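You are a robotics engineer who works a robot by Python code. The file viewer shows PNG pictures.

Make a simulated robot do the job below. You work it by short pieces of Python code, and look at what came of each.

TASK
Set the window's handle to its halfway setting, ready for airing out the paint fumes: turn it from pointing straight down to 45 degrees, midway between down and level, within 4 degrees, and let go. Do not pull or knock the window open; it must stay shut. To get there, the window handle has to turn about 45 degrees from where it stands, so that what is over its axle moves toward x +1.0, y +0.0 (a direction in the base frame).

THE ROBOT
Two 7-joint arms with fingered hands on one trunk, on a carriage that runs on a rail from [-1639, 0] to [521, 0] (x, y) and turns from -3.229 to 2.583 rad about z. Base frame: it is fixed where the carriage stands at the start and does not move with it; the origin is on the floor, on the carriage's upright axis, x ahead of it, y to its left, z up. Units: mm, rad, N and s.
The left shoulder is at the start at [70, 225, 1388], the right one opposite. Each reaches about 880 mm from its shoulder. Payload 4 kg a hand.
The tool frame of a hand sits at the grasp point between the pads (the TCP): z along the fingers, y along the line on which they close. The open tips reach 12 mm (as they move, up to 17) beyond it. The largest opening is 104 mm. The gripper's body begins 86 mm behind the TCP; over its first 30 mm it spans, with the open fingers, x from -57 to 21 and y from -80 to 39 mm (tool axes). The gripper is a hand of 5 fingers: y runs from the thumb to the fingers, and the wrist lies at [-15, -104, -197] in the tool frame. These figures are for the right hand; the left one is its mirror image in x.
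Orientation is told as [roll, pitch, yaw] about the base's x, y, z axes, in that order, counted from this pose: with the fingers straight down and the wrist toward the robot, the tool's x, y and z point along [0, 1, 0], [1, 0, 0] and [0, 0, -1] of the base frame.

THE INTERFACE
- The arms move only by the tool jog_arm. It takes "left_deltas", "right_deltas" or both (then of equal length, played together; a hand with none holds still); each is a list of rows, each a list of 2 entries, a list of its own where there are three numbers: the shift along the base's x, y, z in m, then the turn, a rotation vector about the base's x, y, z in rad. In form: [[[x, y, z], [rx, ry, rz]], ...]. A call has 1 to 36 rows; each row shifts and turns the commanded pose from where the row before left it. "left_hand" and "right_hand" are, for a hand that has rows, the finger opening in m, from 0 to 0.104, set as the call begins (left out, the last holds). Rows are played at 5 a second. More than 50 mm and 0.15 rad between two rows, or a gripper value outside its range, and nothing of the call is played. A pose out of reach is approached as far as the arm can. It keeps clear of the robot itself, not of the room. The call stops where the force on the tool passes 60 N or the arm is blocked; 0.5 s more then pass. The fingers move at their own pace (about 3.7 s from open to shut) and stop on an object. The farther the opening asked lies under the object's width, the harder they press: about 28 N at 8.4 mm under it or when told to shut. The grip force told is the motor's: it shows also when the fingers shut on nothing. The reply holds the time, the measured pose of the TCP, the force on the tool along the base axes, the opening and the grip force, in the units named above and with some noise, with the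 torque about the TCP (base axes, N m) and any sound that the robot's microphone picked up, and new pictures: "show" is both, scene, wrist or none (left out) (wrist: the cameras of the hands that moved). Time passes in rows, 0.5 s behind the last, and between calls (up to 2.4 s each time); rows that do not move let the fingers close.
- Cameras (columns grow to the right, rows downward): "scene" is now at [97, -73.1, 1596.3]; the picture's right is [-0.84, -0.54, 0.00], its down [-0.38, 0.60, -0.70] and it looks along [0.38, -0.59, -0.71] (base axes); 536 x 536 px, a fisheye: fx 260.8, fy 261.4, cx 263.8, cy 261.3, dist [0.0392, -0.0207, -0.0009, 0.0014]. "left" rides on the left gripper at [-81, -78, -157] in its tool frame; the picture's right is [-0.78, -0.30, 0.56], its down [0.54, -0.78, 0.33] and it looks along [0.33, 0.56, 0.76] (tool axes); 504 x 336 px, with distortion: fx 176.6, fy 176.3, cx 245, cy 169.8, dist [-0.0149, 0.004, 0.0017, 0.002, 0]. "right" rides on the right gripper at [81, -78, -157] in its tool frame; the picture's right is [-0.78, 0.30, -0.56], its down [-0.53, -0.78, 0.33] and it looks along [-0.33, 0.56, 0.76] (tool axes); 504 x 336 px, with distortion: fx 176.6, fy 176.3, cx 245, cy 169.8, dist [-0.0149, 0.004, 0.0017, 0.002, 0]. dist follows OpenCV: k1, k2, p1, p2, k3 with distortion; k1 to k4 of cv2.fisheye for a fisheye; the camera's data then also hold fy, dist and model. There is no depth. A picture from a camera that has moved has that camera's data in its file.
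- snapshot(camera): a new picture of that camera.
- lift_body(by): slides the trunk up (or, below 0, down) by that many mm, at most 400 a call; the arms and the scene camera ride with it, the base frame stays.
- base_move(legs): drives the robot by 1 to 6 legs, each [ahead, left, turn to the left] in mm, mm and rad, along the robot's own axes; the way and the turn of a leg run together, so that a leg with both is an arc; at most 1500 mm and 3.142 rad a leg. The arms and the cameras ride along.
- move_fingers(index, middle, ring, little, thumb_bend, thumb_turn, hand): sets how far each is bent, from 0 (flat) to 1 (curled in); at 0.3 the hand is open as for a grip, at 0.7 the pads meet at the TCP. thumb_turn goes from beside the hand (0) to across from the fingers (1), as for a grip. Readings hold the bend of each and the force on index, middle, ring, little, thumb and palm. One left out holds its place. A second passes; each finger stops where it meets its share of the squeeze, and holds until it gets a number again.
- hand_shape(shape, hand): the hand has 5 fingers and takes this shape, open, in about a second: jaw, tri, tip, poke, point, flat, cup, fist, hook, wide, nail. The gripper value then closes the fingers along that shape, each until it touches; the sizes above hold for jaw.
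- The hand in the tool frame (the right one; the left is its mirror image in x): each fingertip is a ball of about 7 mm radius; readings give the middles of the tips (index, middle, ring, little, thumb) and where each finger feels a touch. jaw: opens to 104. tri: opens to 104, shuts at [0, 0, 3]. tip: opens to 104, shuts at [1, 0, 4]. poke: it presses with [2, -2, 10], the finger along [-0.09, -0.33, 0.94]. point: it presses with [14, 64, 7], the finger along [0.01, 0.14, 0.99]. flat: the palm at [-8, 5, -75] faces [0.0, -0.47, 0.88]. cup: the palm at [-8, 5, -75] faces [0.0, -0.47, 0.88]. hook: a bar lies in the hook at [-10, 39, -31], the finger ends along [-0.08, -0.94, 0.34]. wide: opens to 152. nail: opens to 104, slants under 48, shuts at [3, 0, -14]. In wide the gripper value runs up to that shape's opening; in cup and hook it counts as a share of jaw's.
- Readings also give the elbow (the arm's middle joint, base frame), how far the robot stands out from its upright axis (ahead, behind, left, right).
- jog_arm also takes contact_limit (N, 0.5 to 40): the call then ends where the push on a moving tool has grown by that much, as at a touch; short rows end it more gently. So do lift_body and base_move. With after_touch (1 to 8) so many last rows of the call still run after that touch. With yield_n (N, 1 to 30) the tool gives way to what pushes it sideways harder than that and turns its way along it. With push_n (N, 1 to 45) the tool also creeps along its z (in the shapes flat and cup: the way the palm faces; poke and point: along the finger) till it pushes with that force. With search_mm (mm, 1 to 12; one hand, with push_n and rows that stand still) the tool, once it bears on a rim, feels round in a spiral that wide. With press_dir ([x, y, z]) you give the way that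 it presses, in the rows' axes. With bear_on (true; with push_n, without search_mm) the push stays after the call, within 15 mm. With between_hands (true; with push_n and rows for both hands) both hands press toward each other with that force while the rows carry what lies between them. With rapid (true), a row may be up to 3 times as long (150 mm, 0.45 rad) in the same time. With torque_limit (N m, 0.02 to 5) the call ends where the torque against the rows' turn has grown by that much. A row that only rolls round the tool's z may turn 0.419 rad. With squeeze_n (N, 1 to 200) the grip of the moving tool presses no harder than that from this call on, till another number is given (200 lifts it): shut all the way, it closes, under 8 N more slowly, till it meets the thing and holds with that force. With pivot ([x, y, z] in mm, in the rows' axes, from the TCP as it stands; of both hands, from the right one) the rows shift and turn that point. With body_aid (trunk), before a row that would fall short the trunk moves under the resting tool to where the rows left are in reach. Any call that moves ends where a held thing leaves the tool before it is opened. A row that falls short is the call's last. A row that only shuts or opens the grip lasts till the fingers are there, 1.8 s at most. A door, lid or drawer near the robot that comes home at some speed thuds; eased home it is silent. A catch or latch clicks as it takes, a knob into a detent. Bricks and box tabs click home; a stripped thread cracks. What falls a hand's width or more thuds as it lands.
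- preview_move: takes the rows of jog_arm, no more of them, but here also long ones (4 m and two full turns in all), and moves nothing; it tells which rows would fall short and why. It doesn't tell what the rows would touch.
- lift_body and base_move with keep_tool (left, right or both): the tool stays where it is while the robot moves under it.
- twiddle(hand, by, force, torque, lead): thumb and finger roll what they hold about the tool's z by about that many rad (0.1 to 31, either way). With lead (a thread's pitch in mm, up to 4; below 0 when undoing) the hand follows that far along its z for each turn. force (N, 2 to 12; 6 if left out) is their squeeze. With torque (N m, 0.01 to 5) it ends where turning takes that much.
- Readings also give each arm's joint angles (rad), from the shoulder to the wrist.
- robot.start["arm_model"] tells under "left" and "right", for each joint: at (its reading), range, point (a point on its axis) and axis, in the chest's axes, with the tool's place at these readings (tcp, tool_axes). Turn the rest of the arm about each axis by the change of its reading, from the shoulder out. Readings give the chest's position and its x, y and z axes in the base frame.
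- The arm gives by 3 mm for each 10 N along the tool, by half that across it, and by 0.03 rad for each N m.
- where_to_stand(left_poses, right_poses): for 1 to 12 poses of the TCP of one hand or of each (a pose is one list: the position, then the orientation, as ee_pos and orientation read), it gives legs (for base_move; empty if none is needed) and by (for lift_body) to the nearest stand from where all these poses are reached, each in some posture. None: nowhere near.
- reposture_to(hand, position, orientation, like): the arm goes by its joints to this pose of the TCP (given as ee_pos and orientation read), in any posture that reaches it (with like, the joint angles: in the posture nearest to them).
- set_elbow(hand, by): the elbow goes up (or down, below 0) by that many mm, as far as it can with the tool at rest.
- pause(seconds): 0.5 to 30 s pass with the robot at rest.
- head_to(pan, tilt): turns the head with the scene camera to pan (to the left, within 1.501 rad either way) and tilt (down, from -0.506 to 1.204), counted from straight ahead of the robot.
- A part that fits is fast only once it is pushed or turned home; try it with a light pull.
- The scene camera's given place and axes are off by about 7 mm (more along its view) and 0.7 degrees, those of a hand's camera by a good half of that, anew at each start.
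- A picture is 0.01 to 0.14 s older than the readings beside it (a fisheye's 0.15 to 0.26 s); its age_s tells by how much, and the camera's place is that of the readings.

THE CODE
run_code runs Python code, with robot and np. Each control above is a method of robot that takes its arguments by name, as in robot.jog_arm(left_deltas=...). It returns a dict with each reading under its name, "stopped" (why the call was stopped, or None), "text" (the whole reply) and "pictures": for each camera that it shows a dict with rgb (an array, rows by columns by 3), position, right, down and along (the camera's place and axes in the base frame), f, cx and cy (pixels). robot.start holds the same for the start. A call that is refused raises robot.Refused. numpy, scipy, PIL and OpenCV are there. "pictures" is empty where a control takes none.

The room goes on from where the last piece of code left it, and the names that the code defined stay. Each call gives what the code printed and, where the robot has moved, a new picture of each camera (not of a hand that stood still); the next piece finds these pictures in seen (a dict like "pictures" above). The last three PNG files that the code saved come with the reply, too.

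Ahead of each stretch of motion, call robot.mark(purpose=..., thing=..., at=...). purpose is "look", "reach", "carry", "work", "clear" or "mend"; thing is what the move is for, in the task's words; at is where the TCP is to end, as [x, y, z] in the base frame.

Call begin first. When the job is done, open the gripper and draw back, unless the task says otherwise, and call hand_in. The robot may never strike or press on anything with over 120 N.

Request:
begin()

```text
The code runs in /workdir/runs/start0.
t: 0.0
left_ee_pos: [376.4, -66.9, 1453.3]
left_orientation: [-0.003, 0.0, 0.003]
left_contact_force: [-0.6, -0.5, 0.4]
left_ft_torque: [0.03, -0.02, 0.0]
left_gripper_width: 103.8
left_finger_force: 0.0
left_shape: jaw
left_bend: [0.3, 0.3, 0.3, 0.3, 0.3, 0.97]
left_finger forces: [0.1, 0.0, 0.1, 0.1, 0.0, 0.0]
left_fingertips: [[-6.3, 57.6, 3.3], [11.2, 59.4, 3.5], [27.6, 60.3, 0.1], [42.9, 57.1, -19.0], [-0.1, -59.4, 3.0]]
left_joint angles: [2.361, 0.183, -1.45, 1.847, 1.749, -1.672, 1.682]
left_elbow: [304.9, 266.6, 1630.3]
right_ee_pos: [290.0, -412.8, 980.6]
right_orientation: [0.0, -0.001, 0.0]
right_contact_force: [0.1, 0.0, -0.1]
right_ft_torque: [0.0, -0.01, 0.01]
right_gripper_width: 103.5
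right_finger_force: 0.1
right_shape: jaw
right_bend: [0.3, 0.3, 0.3, 0.3, 0.3, 0.97]
right_finger forces: [0.0, 0.0, 0.0, 0.0, 0.1, 0.1]
right_fingertips: [[6.2, 57.0, 2.4], [-10.2, 58.9, 4.8], [-27.9, 59.4, 0.3], [-43.1, 57.5, -18.9], [0.2, -58.8, 2.2]]
right_joint angles: [-0.719, 0.363, 0.618, 2.272, 0.78, -1.101, -0.208]
right_elbow: [-123.4, -357.2, 1143.1]
trunk travel left (down, up): [-883.0, 57.0]
robot x, y, heading: [-5.3, -3.0, 0.001]
stands out: [741.0, 1859.0, 325.0, 475.0]
chest position: [-0.5, 0.5, 1388.8]
chest axes: [[1.0, 0.0, 0.0], [0.0, 1.0, 0.0], [0.0, 0.0, 1.0]]
head pan, tilt: [-1.0, 0.791]
at 0 s; pictures: scene, right, left
```

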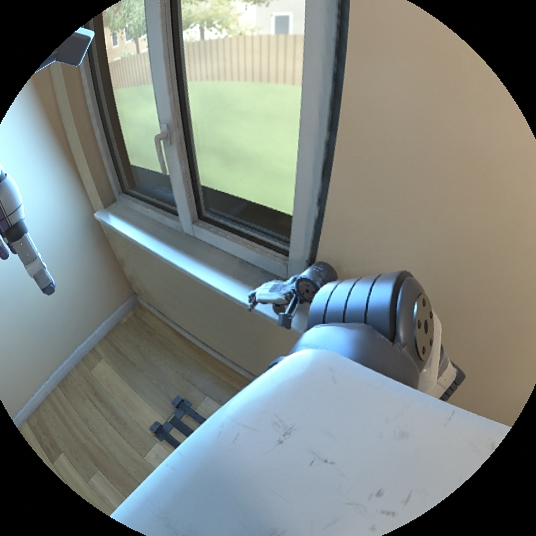

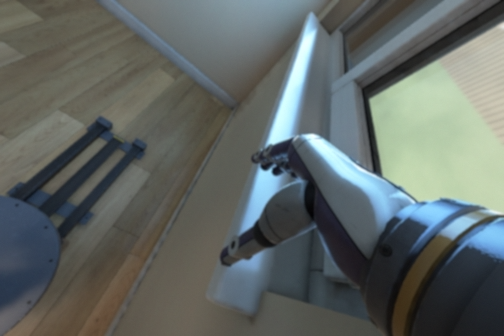

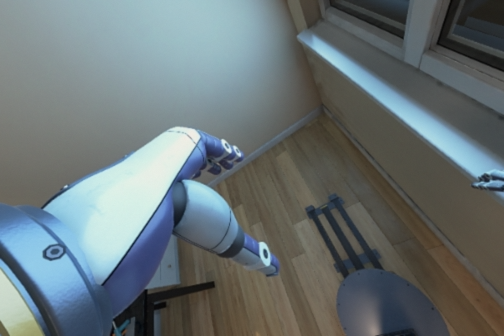

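```python
import cv2, json
from PIL import Image
st=robot.start
print(st.keys())
for k,v in st['pictures'].items():
    print(k,{a:b for a,b in v.items() if a!='rgb'})
print(json.dumps(st['arm_model'],default=lambda o:o.tolist()))
im=st['pictures']['scene']['rgb']
Image.fromarray(im[90:230,110:230]).resize((840,980),Image.BICUBIC).save('a.png')
```

```text
dict_keys(['stopped', 'text', 't', 'left_ee_pos', 'left_orientation', 'left_contact_force', 'left_ft_torque', 'left_gripper_width', 'left_finger_force', 'left_shape', 'left_bend', 'left_finger forces', 'left_fingertips', 'left_joint angles', 'left_elbow', 'right_ee_pos', 'right_orientation', 'right_contact_force', 'right_ft_torque', 'right_gripper_width', 'right_finger_force', 'right_shape', 'right_bend', 'right_finger forces', 'right_fingertips', 'right_joint angles', 'right_elbow', 'trunk travel left (down, up)', 'robot x, y, heading', 'stands out', 'chest position', 'chest axes', 'head pan, tilt', 'pictures', 'arm_model'])
scene {'position': array([  97. ,  -73.1, 1596.3]), 'right': array([-0.8412, -0.5408,  0.    ]), 'down': array([-0.3841,  0.5974, -0.704 ]), 'along': array([ 0.3807, -0.5922, -0.7102]), 'f': 260.8, 'cx': 263.8, 'cy': 261.3, 'fy': 261.4, 'dist': array([ 0.0392, -0.0207, -0.0009,  0.0014]), 'model': 'fisheye', 'age_s': 0.214}
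right {'position': array([ 211.4, -331.6, 1138.3]), 'right': array([ 0.2959, -0.7768,  0.5559]), 'down': array([-0.776 , -0.5348, -0.3343]), 'along': array([ 0.5569, -0.3325, -0.7611]), 'f': 176.6, 'cx': 245.0, 'cy': 169.8, 'fy': 176.3, 'dist': array([-0.0149,  0.004 ,  0.0017,  0.002 ,  0.    ]), 'model': 'radial', 'age_s': 0.049}
left {'position': array([ 298.7, -147. , 1609.3]), 'right': array([-0.2953, -0.7777, -0.555 ]), 'down': array([-0.7775,  0.5332, -0.3334]), 'along': array([ 0.5552,  0.333 , -0.7621]), 'f': 176.6, 'cx': 245.0, 'cy': 169.8, 'fy': 176.3, 'dist': array([-0.0149,  0.004 ,  0.0017,  0.002 ,  0.    ]), 'model': 'radial', 'age_s': 0.041}
{"left": {"at": [2.36195, 0.18326, -1.45019, 1.84691, 1.74899, -1.6715, 1.6832], "range": [[-1.15192, 2.96706], [-0.40143, 2.56563], [-2.56563, 2.56563], [0.03491, 2.51327], [-2.86234, 2.86234], [-2.00713, 2.00713], [-3.00197, 3.00197]], "point": [[70.0, 155.0, 0.0], [70.0, 225.0, 0.0], [140.5, 243.6, 71.3], [305.8, 267.4, 242.0], [304.1, 164.4, 258.1], [271.9, -50.8, 261.3], [305.0, -50.8, 217.4]], "axis": [[0.0, -1.0, 0.0], [-0.7112, 0.0, 0.703], [-0.6912, -0.1822, -0.6993], [0.7215, -0.1182, -0.6823], [0.1484, 0.9888, -0.0144], [-0.7935, 0.1104, -0.5984], [-0.6021, 0.0004, 0.7984]], "slides": [false, false, false, false, false, false, false], "tcp": [376.4, -66.0, 64.1], "tool_axes": [[-0.0012, 1.0, -0.0014], [1.0, 0.0012, 0.0003], [0.0003, -0.0014, -1.0]]}, "right": {"at": [-0.71855, 0.36355, 0.6182, 2.27277, 0.78016, -1.10095, -0.20804], "range": [[-1.15192, 2.96706], [-0.40143, 2.56563], [-2.56563, 2.56563], [0.03491, 2.51327], [-2.86234, 2.86234], [-2.00713, 2.00713], [-3.00197, 3.00197]], "point": [[70.0, -155.0, 0.0], [70.0, -225.0, 0.0], [7.2, -261.3, -71.8], [-124.2, -356.7, -246.8], [-24.7, -388.0, -245.8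], [186.2, -428.1, -210.3], [219.3, -428.0, -254.2]], "axis": [[0.0, -1.0, 0.0], [-0.7528, 0.0, 0.6582], [-0.6152, -0.3556, -0.7036], [-0.2456, -0.7616, 0.5997], [0.9693, -0.1841, 0.1632], [-0.1648, -0.9784, -0.1249], [0.6017, 0.0006, -0.7987]], "slides": [false, false, false, false, false, false, false], "tcp": [290.7, -412.9, -407.5], "tool_axes": [[-0.0002, 1.0, 0.0006], [1.0, 0.0002, -0.0001], [-0.0001, 0.0006, -1.0]]}}
at 0 s; pictures: a.png
```

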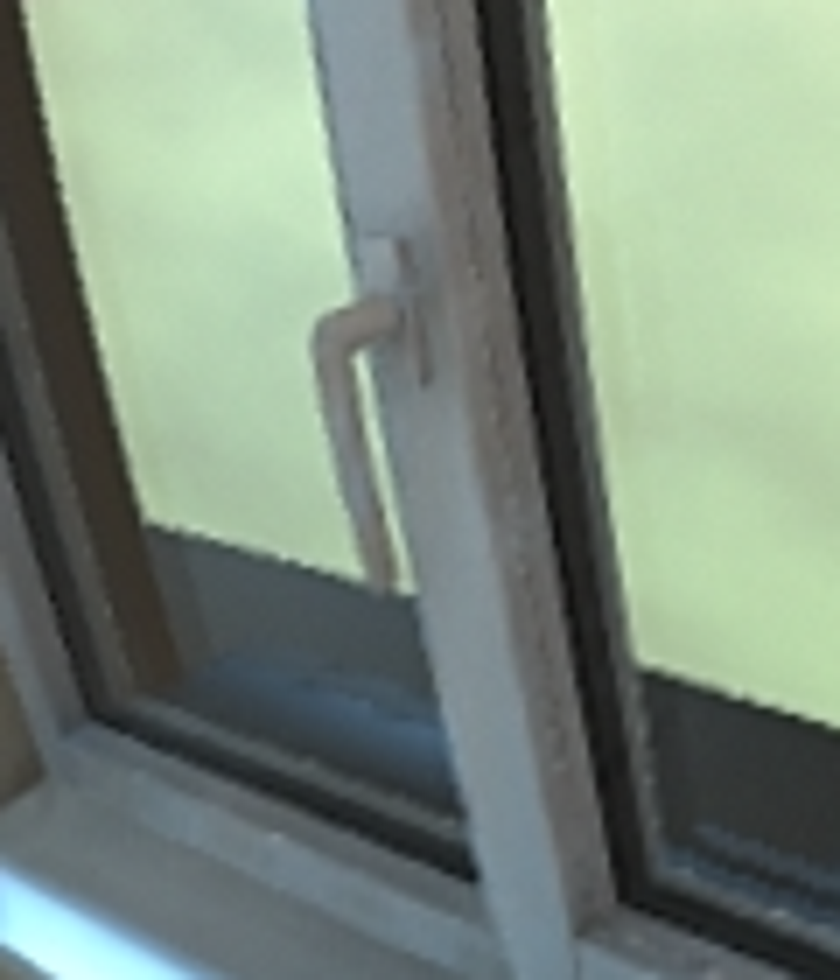

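```python
def Kof(p): return np.array([[p['f'],0,p['cx']],[0,p['fy'],p['cy']],[0,0,1.]])
def Rof(p): return np.array([p['right'],p['down'],p['along']],float).T
def ray(p,uv):
    uv=np.array(uv,float).reshape(-1,1,2)
    if p['model']=='fisheye': n=cv2.fisheye.undistortPoints(uv,Kof(p),np.array(p['dist'],float))
    else: n=cv2.undistortPoints(uv,Kof(p),np.array(p['dist'],float))
    d=Rof(p)@np.r_[n.ravel(),1.]
    return np.array(p['position'],float),d/np.linalg.norm(d)
def proj(p,P):
    P=np.array(P,float).reshape(-1,3)
    c=(P-p['position'])@Rof(p)
    if p['model']=='fisheye':
        r=np.hypot(c[:,0],c[:,1]); th=np.arctan2(r,c[:,2]); k=p['dist']
        td=th*(1+k[0]*th**2+k[1]*th**4+k[2]*th**6+k[3]*th**8)
        return np.c_[p['f']*td*c[:,0]/r+p['cx'],p['fy']*td*c[:,1]/r+p['cy']]
    return cv2.projectPoints(c,np.zeros(3),np.zeros(3),Kof(p),np.array(p['dist'],float))[0].reshape(-1,2)
def tri(obs):
    A=np.zeros((3,3));b=np.zeros(3);rs=[ray(p,uv) for p,uv in obs]
    for o,d in rs:
        M=np.eye(3)-np.outer(d,d);A+=M;b+=M@o
    X=np.linalg.solve(A,b)
    return X.round(1),[round(float(np.linalg.norm(np.cross(X-o,d))),1) for o,d in rs]
def onplane(p,uv,ax,val):
    o,d=ray(p,uv);return (o+d*(val-o[ax])/d[ax]).round(1)
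def crop(p,x0,y0,x1,y1,s,name,pts=None,gam=1.0,step=10):
    im=p['rgb'][y0:y1,x0:x1]
    im=(255*(im/255.)**gam).astype(np.uint8)
    im=cv2.resize(im,None,fx=s,fy=s,interpolation=cv2.INTER_CUBIC)
    for x in range((x0+step-1)//step*step,x1,step):
        X=int((x-x0+.5)*s);cv2.line(im,(X,0),(X,8),(255,0,0),1);cv2.putText(im,str(x),(X-12,20),0,.38,(255,0,0),1)
    for y in range((y0+step-1)//step*step,y1,step):
        Y=int((y-y0+.5)*s);cv2.line(im,(0,Y),(8,Y),(255,0,0),1);cv2.putText(im,str(y),(10,Y+4),0,.38,(255,0,0),1)
    if pts is not None:
        for u,v in pts: cv2.circle(im,(int((u-x0+.5)*s),int((v-y0+.5)*s)),2,(255,0,255),-1)
    Image.fromarray(im).save(name)
def avgshot(cam,n=8):
    ps=[robot.snapshot(camera=cam)['pictures'][cam] for _ in range(n)]
    p=dict(ps[-1]);p['rgb']=np.mean([q['rgb'] for q in ps],0).round().astype(np.uint8)
    for k in('position','right','down','along'): p[k]=np.mean([q[k] for q in ps],0)
    return p
S0,R0,L0=[st['pictures'][k] for k in('scene','right','left')]
crop(S0,70,100,330,340,4,'a.png',step=20,gam=.8)
crop(R0,190,0,450,336,3,'b.png',step=20,gam=.7)
crop(L0,270,0,504,240,4,'c.png',step=20,gam=.7)
```

```text
at 0 s; pictures: a.png, b.png, c.png
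```

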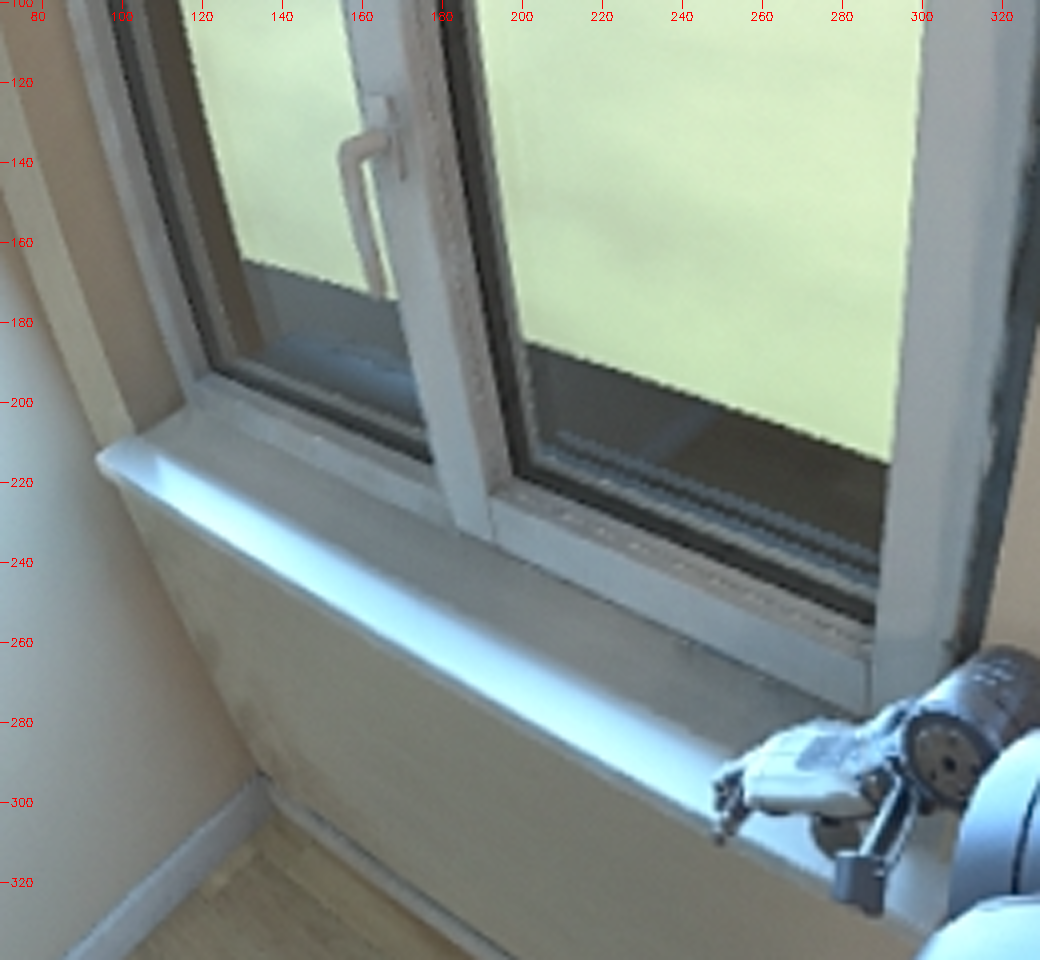

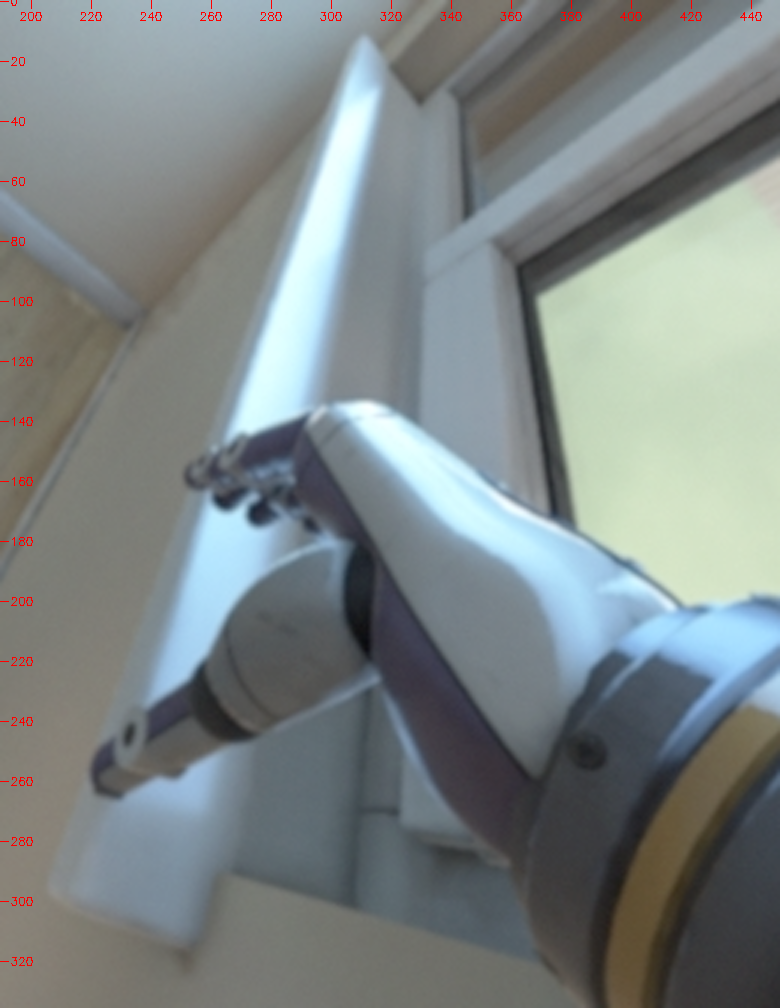

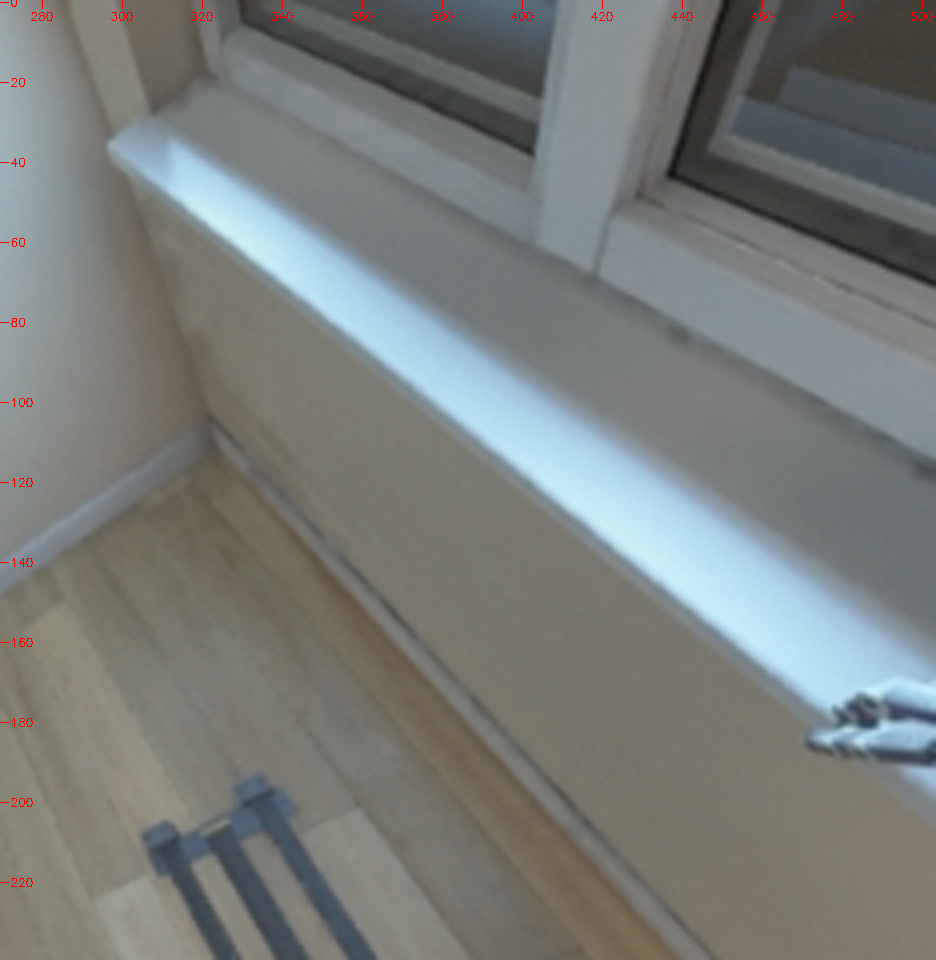

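```python
print('sill far corner',tri([(S0,(94,213)),(R0,(311,11)),(L0,(297,35))]))
print('sash inner corner',tri([(S0,(191.5,223)),(R0,(354,80)),(L0,(422.5,53))]))
print('sash joint bottom',tri([(S0,(193,234.5)),(R0,(331.5,94)),(L0,(419,68))]))
print('sash outer bottom',tri([(S0,(184,230.5)),(R0,(331.5,85)),(L0,(404,60))]))
print('gasket corner',tri([(S0,(198,218)),(R0,(362,88)),(L0,(437,43))]))
print('room corner',tri([(S0,(135,293)),(R0,(237,104)),(L0,(322,104))]))
for y in(-600,-620,-640,-660):
    print(y,'plate top',onplane(S0,(164,124),1,y+10),'neck',onplane(S0,(165,135),1,y+10),'elbow',onplane(S0,(157,138),1,y+55),'tip',onplane(S0,(164.5,173),1,y+55))
```

```text
sill far corner (array([1397. , -451.1,  928.8]), [12.8, 3.4, 13.8])
sash inner corner (array([ 715.6, -568.4, 1033.3]), [12.5, 3.4, 10.1])
sash joint bottom (array([ 716.1, -566. ,  977. ]), [15.4, 5.2, 13.0])
sash outer bottom (array([ 778.3, -570.8,  970.6]), [11.5, 3.4, 10.1])
gasket corner (array([ 713.4, -601.3, 1036.8]), [11.9, 3.8, 11.5])
room corner (array([1540.1, -492.6,   95.4]), [12.6, 11.2, 12.1])
-600 plate top [ 807.5 -590.  1390.3] neck [ 812.6 -590.  1351.4] elbow [ 795.5 -545.  1358.6] tip [ 794.8 -545.  1233.3]
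-620 plate top [ 835.  -610.  1382.3] neck [ 840.3 -610.  1341.9] elbow [ 825.1 -565.  1348.5] tip [ 824.3 -565.  1217.9]
-640 plate top [ 862.5 -630.  1374.3] neck [ 868.  -630.  1332.4] elbow [ 854.7 -585.  1338.4] tip [ 853.9 -585.  1202.5]
-660 plate top [ 890.  -650.  1366.4] neck [ 895.6 -650.  1322.9] elbow [ 884.3 -605.  1328.4] tip [ 883.5 -605.  1187.1]
at 0 s; pictures: none, as the robot has not moved
```

```python
from scipy.spatial.transform import Rotation as Rot
S1=avgshot('scene',8)
crop(S1,140,112,190,184,14,'a.png',step=5)
crop(S1,235,255,345,340,9,'b.png',step=5)
crop(S1,0,220,80,310,10,'c.png',step=5)
R00=np.array([[0,1,0],[1,0,0],[0,0,-1.]]).T
def toolR(o): return Rot.from_euler('xyz',o).as_matrix()@R00
def tips(r,h='right'): return np.array(r[h+'_ee_pos'])+np.array(r[h+'_fingertips'])@toolR(r[h+'_orientation']).T
for h in('left','right'): print(h,tips(st,h).round(1),proj(S1,tips(st,h)).round(1))
print(proj(L0,tips(st,'right')).round(1)); print(proj(R0,tips(st,'right')).round(1)); print(proj(L0,tips(st,'left')).round(1))
r=robot.where_to_stand(right_poses=[[760,-420,1285,-np.pi/2,0,0],[760,-525,1285,-np.pi/2,0,0],[703,-525,1308,-np.pi/2,np.pi/4,0]])
print(r['text'])
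r=robot.preview_move(right_deltas=[[[.47,0,.305],[-np.pi/2,0,0]],[[0,-.11,0],[0,0,0]],[[-.057,0,.023],[0,np.pi/4,0]]])
print(r)
```

```text
left [[ 434.   -73.  1450. ]
 [ 435.8  -55.5 1449.8]
 [ 436.6  -39.1 1453.1]
 [ 433.4  -23.8 1472.2]
 [ 317.   -67.2 1450.3]] [[ 29.3 239.4]
 [ 18.7 247.6]
 [  7.6 253.4]
 [ -9.1 250.4]
 [ 53.  285.8]]
right [[ 347.  -406.6  978.3]
 [ 348.9 -423.   975.9]
 [ 349.4 -440.7  980.4]
 [ 347.5 -455.9  999.6]
 [ 231.2 -412.6  978.3]] [[253.2 310.7]
 [255.9 306.9]
 [259.1 301.7]
 [262.5 294.5]
 [289.9 328.1]]
[[469.2 184.6]
 [476.2 180.8]
 [486.1 176.2]
 [500.  170.7]
 [532.  230.7]]
[[252.5 160.6]
 [261.4 167.1]
 [273.6 172.9]
 [292.4 175.6]
 [222.9 259.5]]
[[237.8 159.7]
 [227.2 166.2]
 [216.1 171.6]
 [197.4 175.2]
 [268.3 260.5]]
legs: [[75.3, 0.0, 0.0]]
by: 0.0
{'stopped': None, 'text': 'every row is in reach\nright fingertips at the last pose, as now bent (base frame): [[740.0, -526.0, 1264.0], [753.0, -527.0, 1275.0], [765.0, -523.0, 1287.0], [774.0, -504.0, 1299.0], [662.0, -525.0, 1351.0]]', 'every row is in reach': '', 'right fingertips at the last pose, as now bent (base frame)': [[740.0, -526.0, 1264.0], [753.0, -527.0, 1275.0], [765.0, -523.0, 1287.0], [774.0, -504.0, 1299.0], [662.0, -525.0, 1351.0]], 'pictures': {}}
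at 0 s; pictures: scene, a.png, b.png, c.png
```

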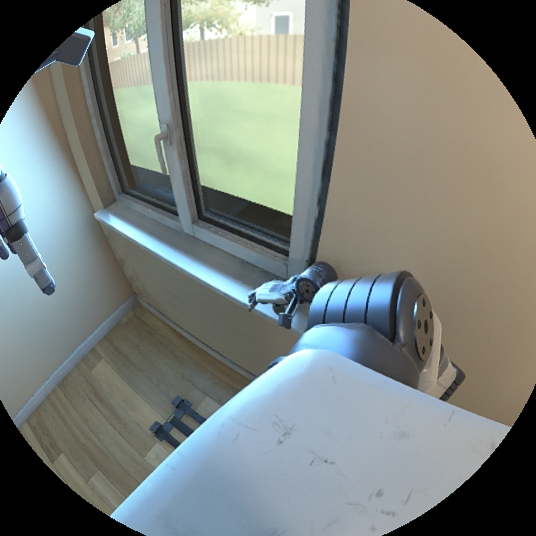

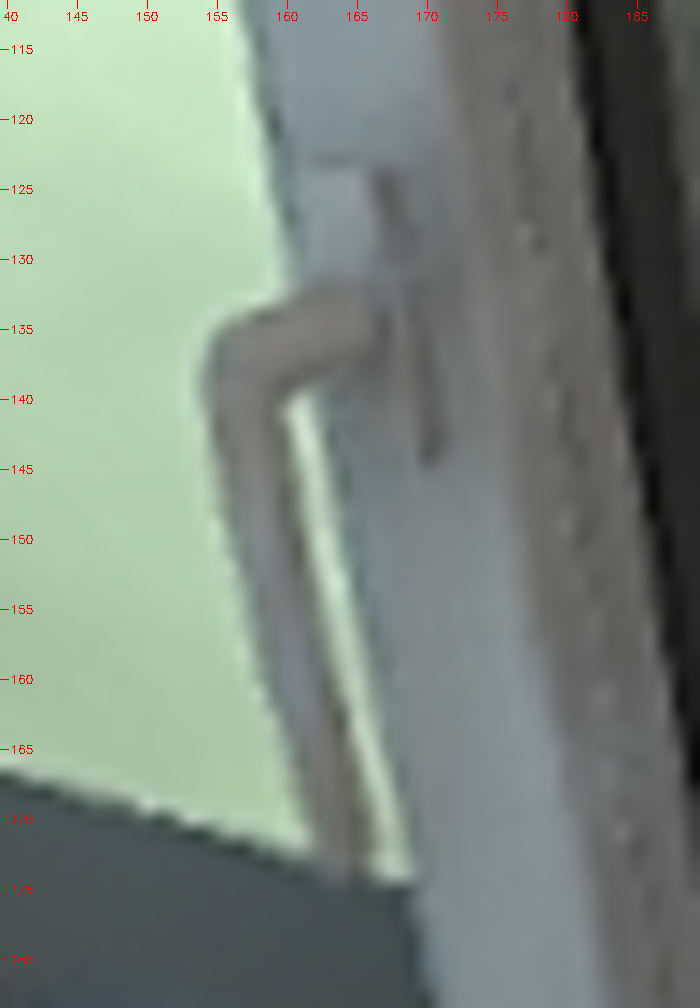

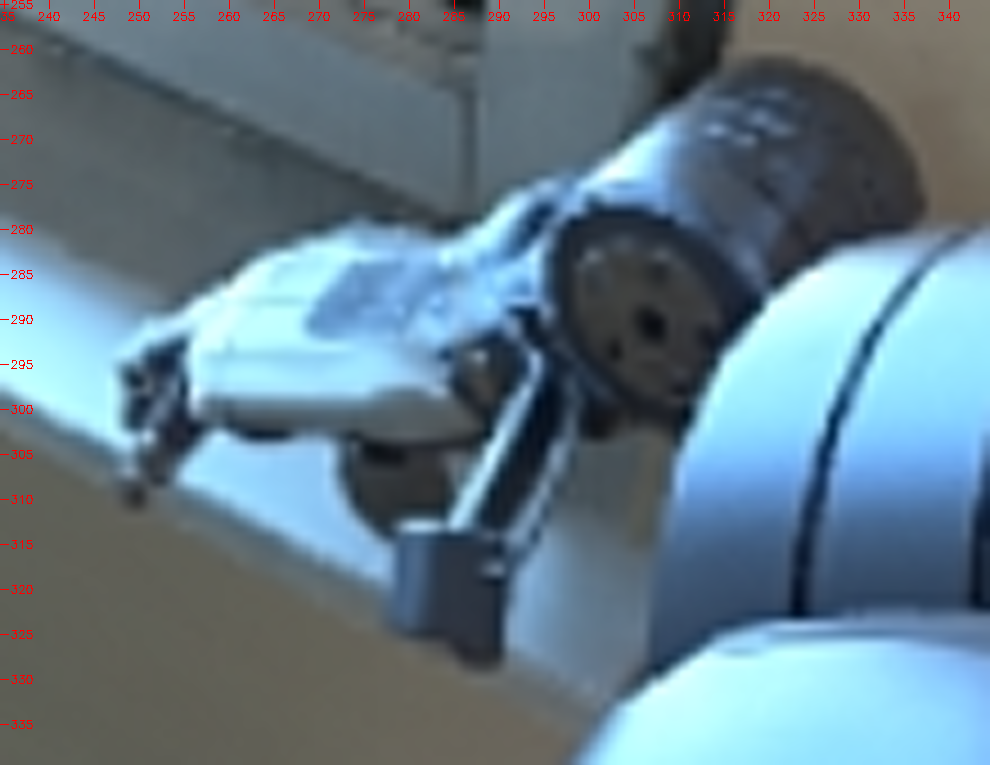

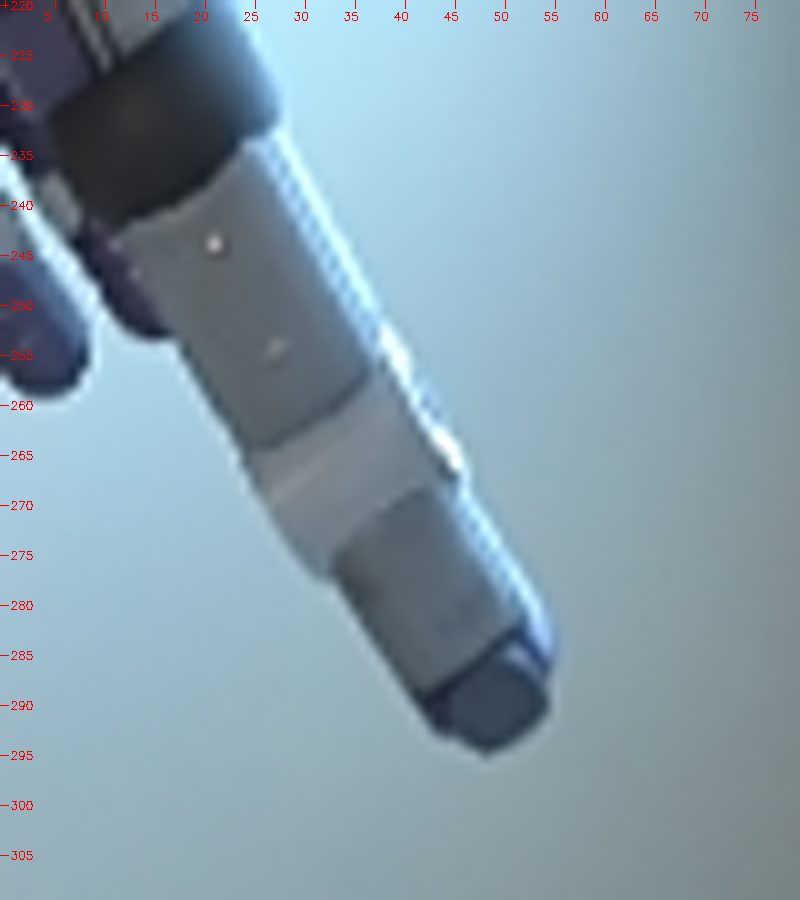

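```python
from scipy.optimize import least_squares
def corr(p,e):
    q=dict(p);R=Rof(p);R2=R@Rot.from_rotvec(e[:3]).as_matrix()
    q['position']=p['position']+R@e[3:];q['right'],q['down'],q['along']=R2.T;return q
pts=[[('s',S1,(94,213)),('r',R0,(311,11)),('l',L0,(297,35))],
[('s',S1,(191.5,223)),('r',R0,(354,80)),('l',L0,(422.5,53))],
[('s',S1,(193,234.5)),('r',R0,(331.5,94)),('l',L0,(419,68))],
[('s',S1,(184,230.5)),('r',R0,(331.5,85)),('l',L0,(404,60))],
[('s',S1,(198,218)),('r',R0,(362,88)),('l',L0,(437,43))],
[('s',S1,(135,293)),('r',R0,(237,104)),('l',L0,(322,104))],
[('s',S1,(286.5,277.5)),('r',R0,(310,269.5))],
[('s',S1,(286.5,263)),('r',R0,(323,270))],
[('s',S1,(103.5,207.5)),('r',R0,(319,24)),('l',L0,(307,28))]]
pts.pop(7)
tl,tr=tips(st,'left'),tips(st,'right')
known=[('s',S1,tl[4],(48.7,287.7)),('s',S1,tl[2],(4,254.5)),('s',S1,tr[0],(249.5,308.8)),('l',L0,tr[0],(472.5,184.3)),('r',R0,tr[0],(255,158)),('r',R0,tr[1],(265,165)),('r',R0,tr[2],(276.5,170)),('r',R0,tr[4],(226.5,258))]
def res(x):
    E={'s':x[:6],'r':x[6:12],'l':x[12:18]};P=x[18:].reshape(-1,3);o=[]
    for X,ob in zip(P,pts):
        for c,p,uv in ob:o+=list(proj(corr(p,E[c]),X)[0]-uv)
    for c,p,X,uv in known:o+=list(proj(corr(p,E[c]),X)[0]-uv)
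    for c,s in(('s',1),('r',.6),('l',.6)):o+=list(E[c][:3]/(.012*s))+list(E[c][3:]/(6*s))
    return np.array(o)
x0=np.r_[np.zeros(18),np.ravel([tri([(p,uv) for c,p,uv in ob])[0] for ob in pts])]
s=least_squares(res,x0,loss='soft_l1',x_scale='jac');np.set_printoptions(suppress=True,precision=3)
print(s.x[:18].reshape(3,6));print(s.x[18:].reshape(-1,3).round(1));print(res(s.x).round(1))
E={'s':s.x[:6],'r':s.x[6:12],'l':s.x[12:18]}
Sc=corr(S1,E['s']);yf=s.x[18:].reshape(-1,3)[1:4,1].mean()
print(yf,'neck',onplane(Sc,(165,134.5),1,yf+10),[ (onplane(Sc,(157,138),1,yf+d),onplane(Sc,(164.3,173),1,yf+d)) for d in (40,50,60)])
Rc=corr(R0,E['r']);zs=s.x[18:].reshape(-1,3)[0,2]
print('sill near',onplane(Rc,(208,295),2,zs),'wall corner',onplane(Rc,(264,291),2,zs))
AM=st['arm_model']['right']
def fk(q,chest=np.array([0,0,1388.8])):
    R=np.eye(3);t=np.zeros(3);P=[]
    for i in range(7):
        p=np.array(AM['point'][i]);P.append(R@p+t+chest)
        Ri=Rot.from_rotvec(np.array(AM['axis'][i])*(q[i]-AM['at'][i])).as_matrix()
        t=t+R@(p-Ri@p);R=R@Ri
    return R@AM['tcp']+t+chest,R@np.array(AM['tool_axes']).T,np.array(P)
def ik(p,Rt,q0,chest=np.array([0,0,1388.8])):
    lo,hi=np.array(AM['range']).T
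    def f(q):
        a,b,_=fk(q,chest);return np.r_[(a-p),300*Rot.from_matrix(b@Rt.T).as_rotvec(),2*(q-q0)]
    s=least_squares(f,np.clip(q0,lo+1e-3,hi-1e-3),bounds=(lo,hi));return s.x,np.linalg.norm(s.fun[:6])
q=np.array(AM['at']);p0=np.array([290,-413,981.]);p1=np.array([745,-420,1280.])
for t in np.linspace(0,1,11):
    q,e=ik(p0+t*(p1-p0),toolR([-t*np.pi/2,0,0]),q);P=fk(q)[2];print(round(t,1),q.round(2),round(e,1),P[3].round(),P[5].round())
for p,o in(([745,-530,1280],0),([690,-530,1303],np.pi/4),([690,-430,1303],np.pi/4)):
    q,e=ik(np.array(p),toolR([-np.pi/2,o,0]),q);P=fk(q)[2];print(q.round(2),round(e,1),P[3].round(),P[5].round())
```

```text
[[-0.014  0.011  0.006  4.551 -2.993 -2.173]
 [-0.     0.003  0.001 -3.813  2.78   2.494]
 [-0.006 -0.003 -0.001 -1.102 -0.582  3.06 ]]
[[1381.8 -450.4  925.6]
 [ 711.9 -569.4 1026.6]
 [ 712.7 -567.8  968.9]
 [ 774.1 -571.2  964. ]
 [ 710.2 -603.4 1029.9]
 [1522.5 -489.3   95.8]
 [ 308.2 -727.2  814.4]
 [1388.2 -516.9  915.2]]
[-0.4 -0.2  0.1  0.1  0.2  0.3  0.2  0.1 -0.2 -0.2  0.1 -0.2  0.9  0.8
  0.6  0.2 -0.9 -0.2 -0.3  0.1  0.1  0.1  0.1  0.1  0.1 -0.2  0.8  0.6
 -0.7  0.4 -0.8 -0.   0.2  0.2  0.6  0.3 17.6  0.6  0.2 -0.8 -0.  -0.1
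 -0.9 -0.3  0.5 -0.5  0.  -0.5 -0.1  0.5 -0.5 -0.7  0.3 -0.1  0.1  0.2
 -1.  -0.2 -0.1  0.7 -0.1 -0.2 -1.1  0.9  0.5  0.8 -0.5 -0.4 -0.1  0.4
  0.2 -1.1  0.8  0.7 -0.9 -0.5 -0.1 -0.3 -0.2  0.8]
-569.4670349339871 neck [ 746.  -559.5 1363.8] [(array([ 748.1, -529.5, 1363.2]), array([ 748.9, -529.5, 1243.3])), (array([ 733.7, -519.5, 1368.4]), array([ 734.4, -519.5, 1251.1])), (array([ 719.3, -509.5, 1373.6]), array([ 720. , -509.5, 1259. ]))]
sill near [ 198.6 -433.5  925.6] wall corner [ 221.5 -506.3  925.6]
0.0 [-0.72  0.36  0.62  2.27  0.78 -1.1  -0.21] 0.0 [-125. -356. 1142.] [ 185. -428. 1178.]
0.1 [-0.55  0.42  0.51  2.33  0.53 -1.25 -0.1 ] 0.0 [ -76. -372. 1119.] [ 231. -398. 1208.]
0.2 [-0.36  0.49  0.35  2.34  0.31 -1.4  -0.04] 0.0 [ -16. -390. 1104.] [ 276. -368. 1233.]
0.3 [-0.14  0.54  0.18  2.3   0.13 -1.53 -0.04] 0.0 [  48. -402. 1098.] [ 322. -339. 1253.]
0.4 [ 0.07  0.56 -0.    2.21 -0.04 -1.62 -0.07] 0.0 [ 110. -405. 1102.] [ 367. -312. 1269.]
0.5 [ 0.26  0.55 -0.16  2.09 -0.18 -1.66 -0.13] 0.0 [ 164. -400. 1113.] [ 413. -288. 1281.]
0.6 [ 0.43  0.53 -0.29  1.95 -0.31 -1.65 -0.19] 0.0 [ 211. -392. 1128.] [ 458. -267. 1288.]
0.7 [ 0.58  0.5  -0.4   1.79 -0.43 -1.61 -0.25] 0.0 [ 251. -382. 1147.] [ 504. -249. 1293.]
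0.8 [ 0.72  0.47 -0.5   1.6  -0.53 -1.54 -0.28] 0.0 [ 287. -369. 1169.] [ 549. -236. 1295.]
0.9 [ 0.85  0.42 -0.59  1.39 -0.63 -1.45 -0.29] 0.0 [ 318. -353. 1194.] [ 595. -227. 1296.]
1.0 [ 0.99  0.36 -0.68  1.13 -0.73 -1.34 -0.27] 0.0 [ 348. -334. 1225.] [ 640. -223. 1295.]
[ 0.98  0.52 -0.62  1.07 -0.65 -1.15 -0.25] 0.0 [ 330. -384. 1236.] [ 640. -333. 1295.]
[ 1.1   0.58 -0.62  1.2  -0.18 -1.57 -1.13] 0.0 [ 336. -401. 1271.] [ 627. -333. 1388.]
[ 1.11  0.43 -0.69  1.26 -0.26 -1.75 -1.07] 0.0 [ 358. -356. 1263.] [ 627. -233. 1388.]
at 0 s; pictures: none, as the robot has not moved
```

```python
def prof(n): 
    s=(1-np.cos(np.linspace(0,np.pi,n+1)))/2;return np.diff(s)
def rows(dp,dr,n): return [[(np.array(dp)*w/1000).tolist(),(np.array(dr)*w).tolist()] for w in prof(n)]
def show(r):
    print('stopped',r['stopped']);print('\n'.join(l for l in r['text'].split('\n') if not l.startswith('left_')))
cmd=np.array([738,-435,1283.])
robot.mark(purpose='reach',thing='window handle',at=cmd.tolist())
r=robot.jog_arm(right_deltas=rows(cmd-np.array([290.3,-412.8,980.9]),[-np.pi/2,0,0],19),right_hand=0.07,show='both')
show(r);r1=r
```

```text
stopped None
t: 4.2
right_ee_pos: [737.9, -435.4, 1283.6]
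right_orientation: [-1.57, 0.002, -0.001]
right_contact_force: [0.1, -1.2, 0.0]
right_ft_torque: [0.0, 0.0, 0.02]
right_gripper_width: 70.6
right_finger_force: 0.1
right_shape: jaw
right_bend: [0.43, 0.43, 0.43, 0.45, 0.43, 0.99]
right_finger forces: [0.0, 0.1, 0.1, 0.1, 0.0, 0.1]
right_fingertips: [[6.2, 41.9, 3.9], [-10.7, 42.5, 3.6], [-26.3, 42.6, -0.4], [-41.3, 41.5, -12.4], [0.7, -42.1, 3.3]]
right_joint angles: [0.991, 0.419, -0.71, 1.176, -0.677, -1.356, -0.271]
right_elbow: [340.9, -351.7, 1227.8]
right joints allow a turn about the tool's z of: [1.222, -1.222]
trunk travel left (down, up): [-883.0, 57.0]
robot x, y, heading: [-5.3, -3.0, 0.001]
stands out: [809.0, 1859.0, 325.0, 449.0]
chest position: [-0.5, 0.5, 1388.8]
chest axes: [[1.0, 0.0, 0.0], [0.0, 1.0, 0.0], [0.0, 0.0, 1.0]]
head pan, tilt: [-1.0, 0.791]
at 4 s; pictures: scene, right
```

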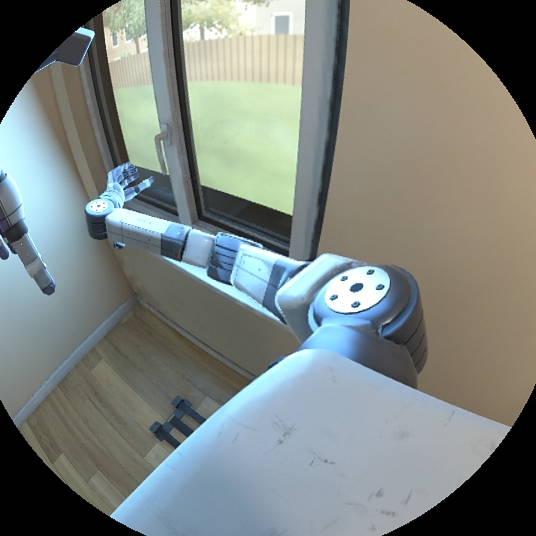

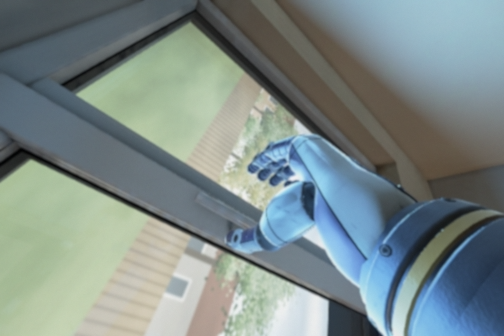

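```python
S2=avgshot('scene',8);R2=avgshot('right',10)
crop(S2,110,112,190,195,12,'a.png',step=5,pts=proj(corr(S2,E['s']),tips(r1)))
crop(R2,180,150,310,270,8,'b.png',step=5,gam=.8,pts=proj(corr(R2,E['r']),tips(r1)))
crop(R2,0,0,230,200,5,'c.png',step=10,gam=.7)
print(R2['position'],tips(r1))
```

```text
[ 660.  -277.2 1201.8] [[ 779.784 -439.337 1277.313]
 [ 780.418 -439.051 1294.212]
 [ 780.553 -435.064 1309.815]
 [ 779.495 -423.074 1324.827]
 [ 695.795 -438.657 1282.982]]
at 4 s; pictures: a.png, b.png, c.png
```

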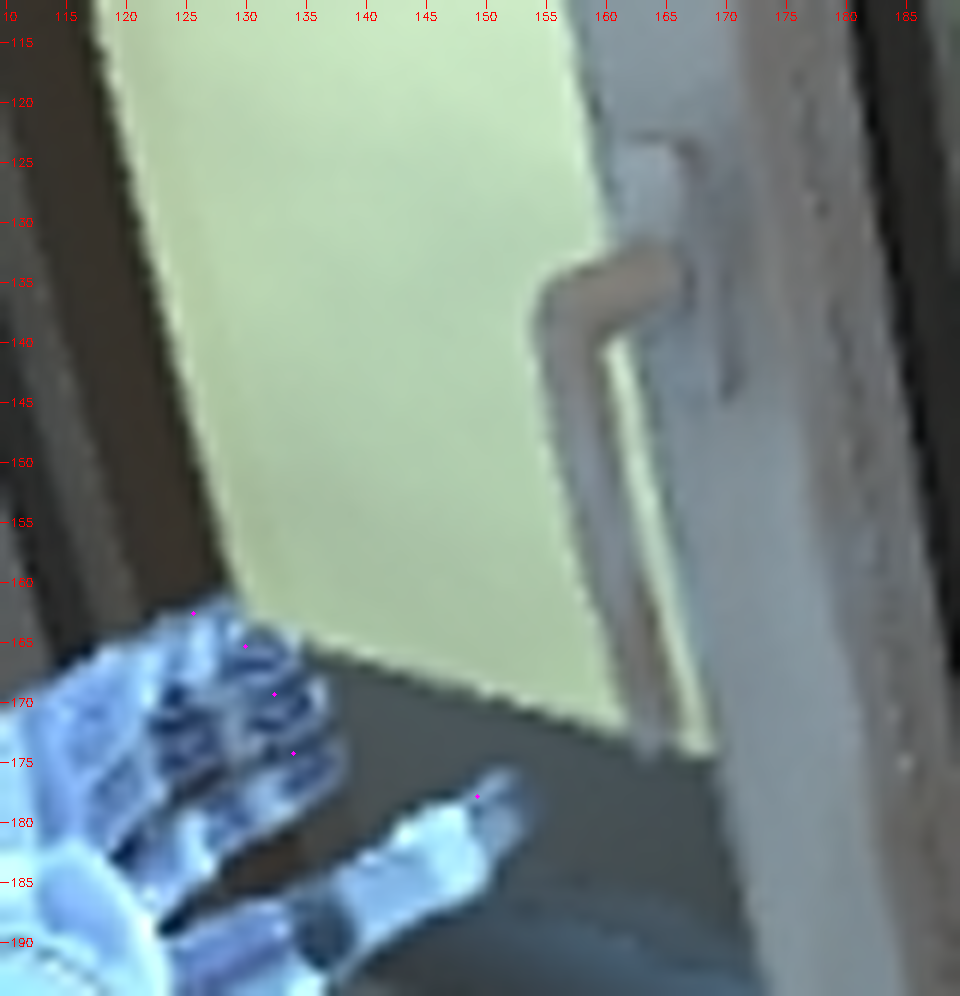

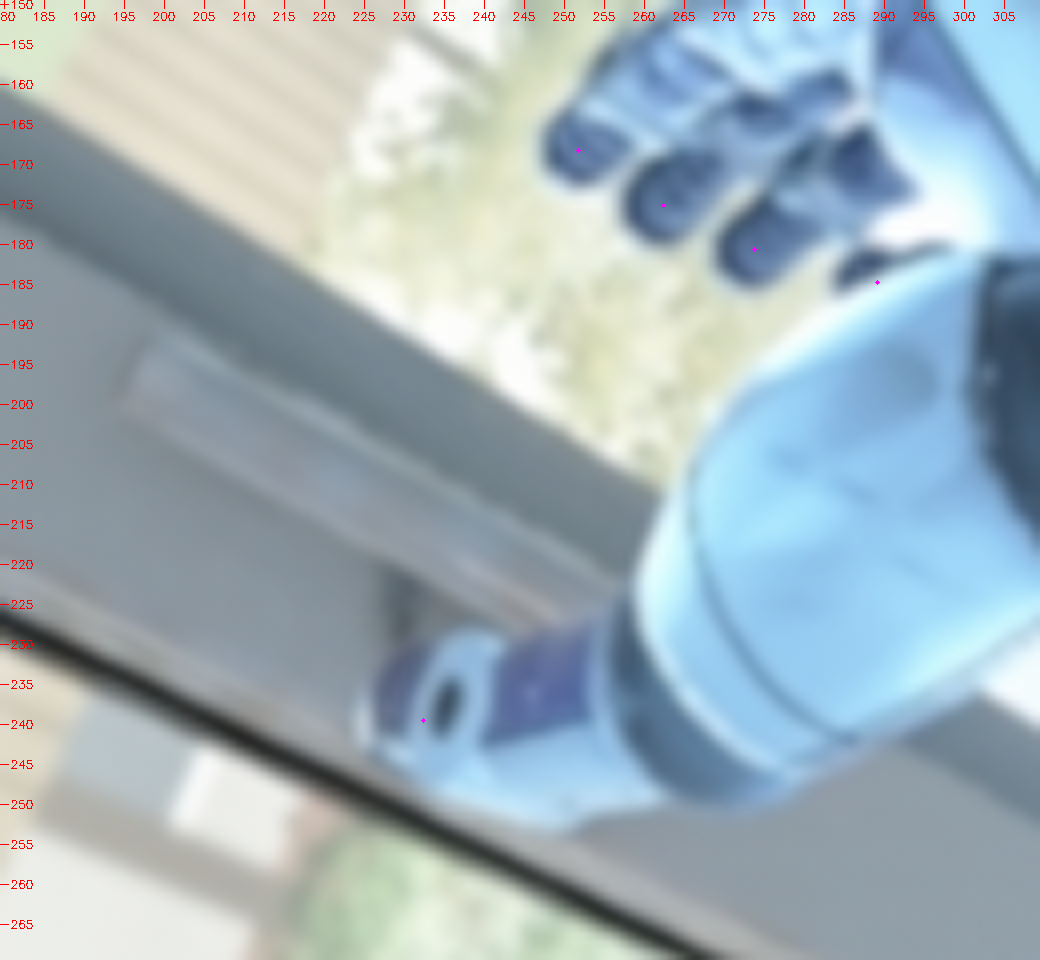

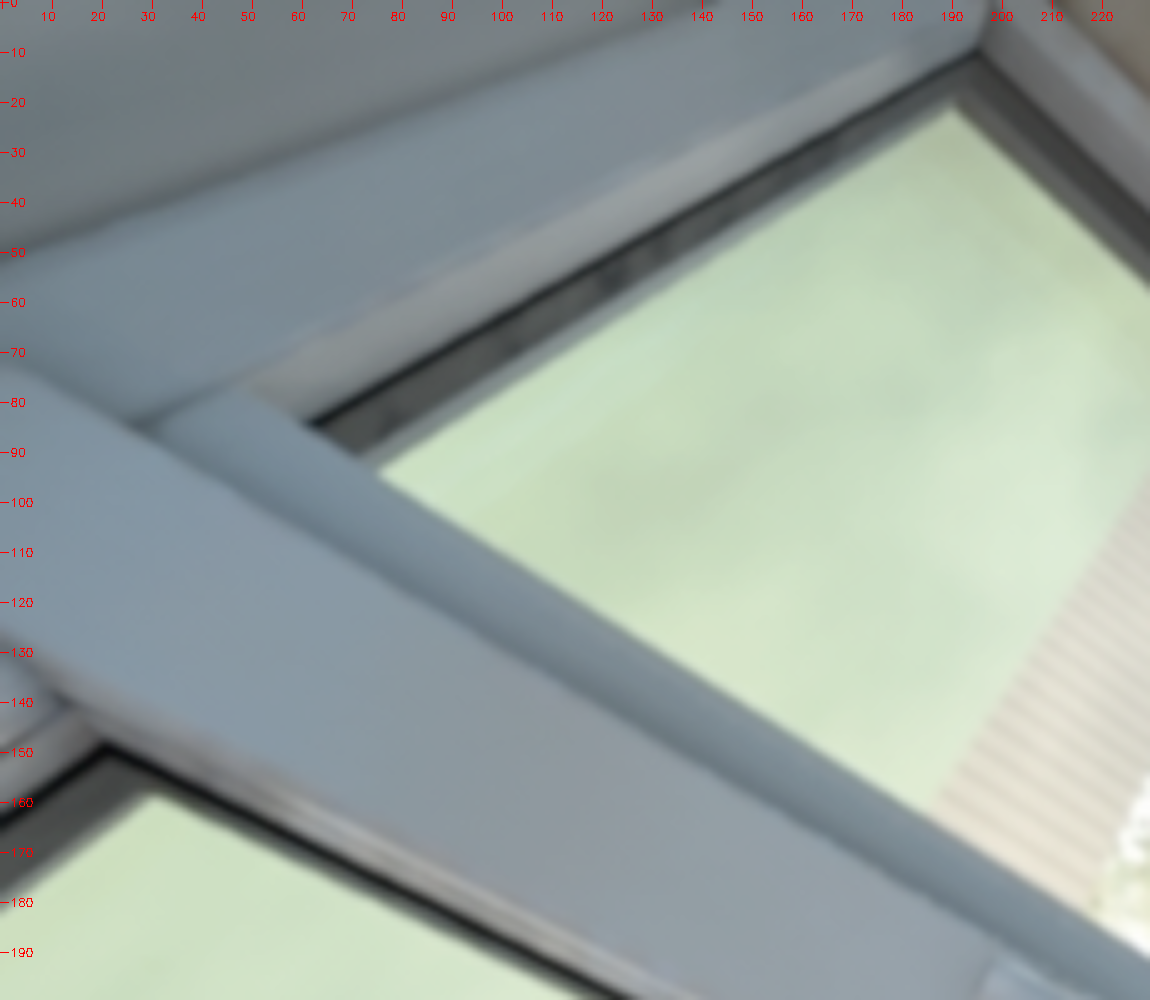

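```python
pts=[p for p in pts if p[0][2]!=(286.5,277.5)]
pts[4].append(('r',R2,(21,149)))
pts.append([('s',S2,(164.3,173.8)),('r',R2,(197.5,195.5))])
pts.append([('s',S2,(122.5,192.5)),('r',R2,(195.5,10)),('l',L0,(330,6))])
t1=tips(r1)
known=known[:4]+[('s',S2,t1[4],(151.3,177.8)),('s',S2,t1[0],(136,174.5)),('s',S2,t1[1],(134.3,169.8)),('r',R2,t1[0],(252.3,167.7)),('r',R2,t1[1],(262.3,174.7)),('r',R2,t1[2],(274,180.4))]
x0=np.r_[np.zeros(18),np.ravel([tri([(p,uv) for c,p,uv in ob])[0] for ob in pts])]
s=least_squares(res,x0,loss='soft_l1',x_scale='jac')
print(s.x[:18].reshape(3,6));print(s.x[18:].reshape(-1,3).round(1));print(res(s.x).round(1))
E={'s':s.x[:6],'r':s.x[6:12],'l':s.x[12:18]}
Sc=corr(S2,E['s']);Rc=corr(R2,E['r']);tip=s.x[18:].reshape(-1,3)[-2]
print('tip',tip,'elbow',onplane(Sc,(157,138),0,tip[0]),'neck',onplane(Sc,(164.5,134.7),0,tip[0]),'plate',onplane(Sc,(163.6,123.8),0,tip[0]),onplane(Sc,(167,144.5),0,tip[0]))
for uv in((198,191.5),(195,200),(257,222.5),(247,228)):print(uv,onplane(Rc,uv,1,tip[1]))
print('plate bottom',onplane(Rc,(230,224),1,-562))
for uv in((26,85),(180,176.5),(180,219),(10,132)):print(uv,onplane(Rc,uv,1,-568))
def stretch(p,x0,y0,x1,y1,s,name,lo,hi,pts=None):
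    q=dict(p);q['rgb']=np.clip((p['rgb'].astype(float)-lo)*255/(hi-lo),0,255).astype(np.uint8);crop(q,x0,y0,x1,y1,s,name,pts=pts,step=5)
L=[[tip[0],tip[1],z] for z in np.arange(tip[2],1372,10)]
stretch(R2,185,180,275,255,12,'a.png',70,170,proj(Rc,L))
stretch(S2,140,112,190,184,14,'b.png',60,180,proj(Sc,L))
```

```text
[[-0.01   0.007  0.     4.682 -3.415 -0.776]
 [ 0.001  0.001 -0.001 -4.064  3.41  -3.264]
 [-0.008 -0.005 -0.005 -2.352 -0.496  1.398]]
[[1385.9 -445.9  927.4]
 [ 714.2 -568.1 1028.9]
 [ 715.3 -566.9  970.5]
 [ 777.3 -570.1  965.6]
 [ 713.6 -602.7 1031.8]
 [1534.1 -486.8   88.9]
 [1393.8 -512.8  916.4]
 [ 744.5 -518.9 1248.9]
 [1268.  -596.2 1000. ]]
[-0.1 -0.2  0.1  0.1  0.   0.3  0.7  0.2 -0.3 -0.4 -0.  -0.4  1.4  1.
  0.5  0.1 -1.  -0.3  0.2  0.2  0.  -0.  -0.1 -0.1  0.5 -0.2  0.4  0.3
 -0.9  0.1 -0.   0.  -0.7  0.3  0.5  0.1  0.4  0.2  0.2 -0.1 -1.  -0.4
  0.3 -0.5 -0.5 -0.3 -0.2  0.1 -0.1 -0.7  0.1 -0.2  0.4  0.3  0.  -0.4
  0.3  0.1  0.4  0.4  0.4  0.3 -0.6  0.4 -0.6  0.  -0.5 -0.2 -0.2  0.4
  0.3  0.1 -0.4 -0.3 -0.9  0.6  0.   0.8 -0.6 -0.1  0.1  0.1 -0.1 -1.1
  0.9 -0.9 -1.1 -0.7 -0.6 -0.7 -0.1  0.4]
tip [ 744.498 -518.908 1248.93 ] elbow [ 744.5 -521.4 1367.6] neck [ 744.5 -550.5 1367.6] plate [ 744.5 -554.2 1401.5] [ 744.5 -553.1 1334.3]
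(198, 191.5) [ 750.3 -518.9 1247.2]
(195, 200) [ 737.3 -518.9 1249. ]
(257, 222.5) [ 754.4 -518.9 1357.8]
(247, 228) [ 738.1 -518.9 1342.6]
plate bottom [ 744.7 -562.  1332.7]
(26, 85) [ 778.9 -568.   994.2]
(180, 176.5) [ 777.  -568.  1218.1]
(180, 219) [ 716.4 -568.  1252. ]
(10, 132) [ 718.8 -568.  1029.2]
at 4 s; pictures: a.png, b.png
```

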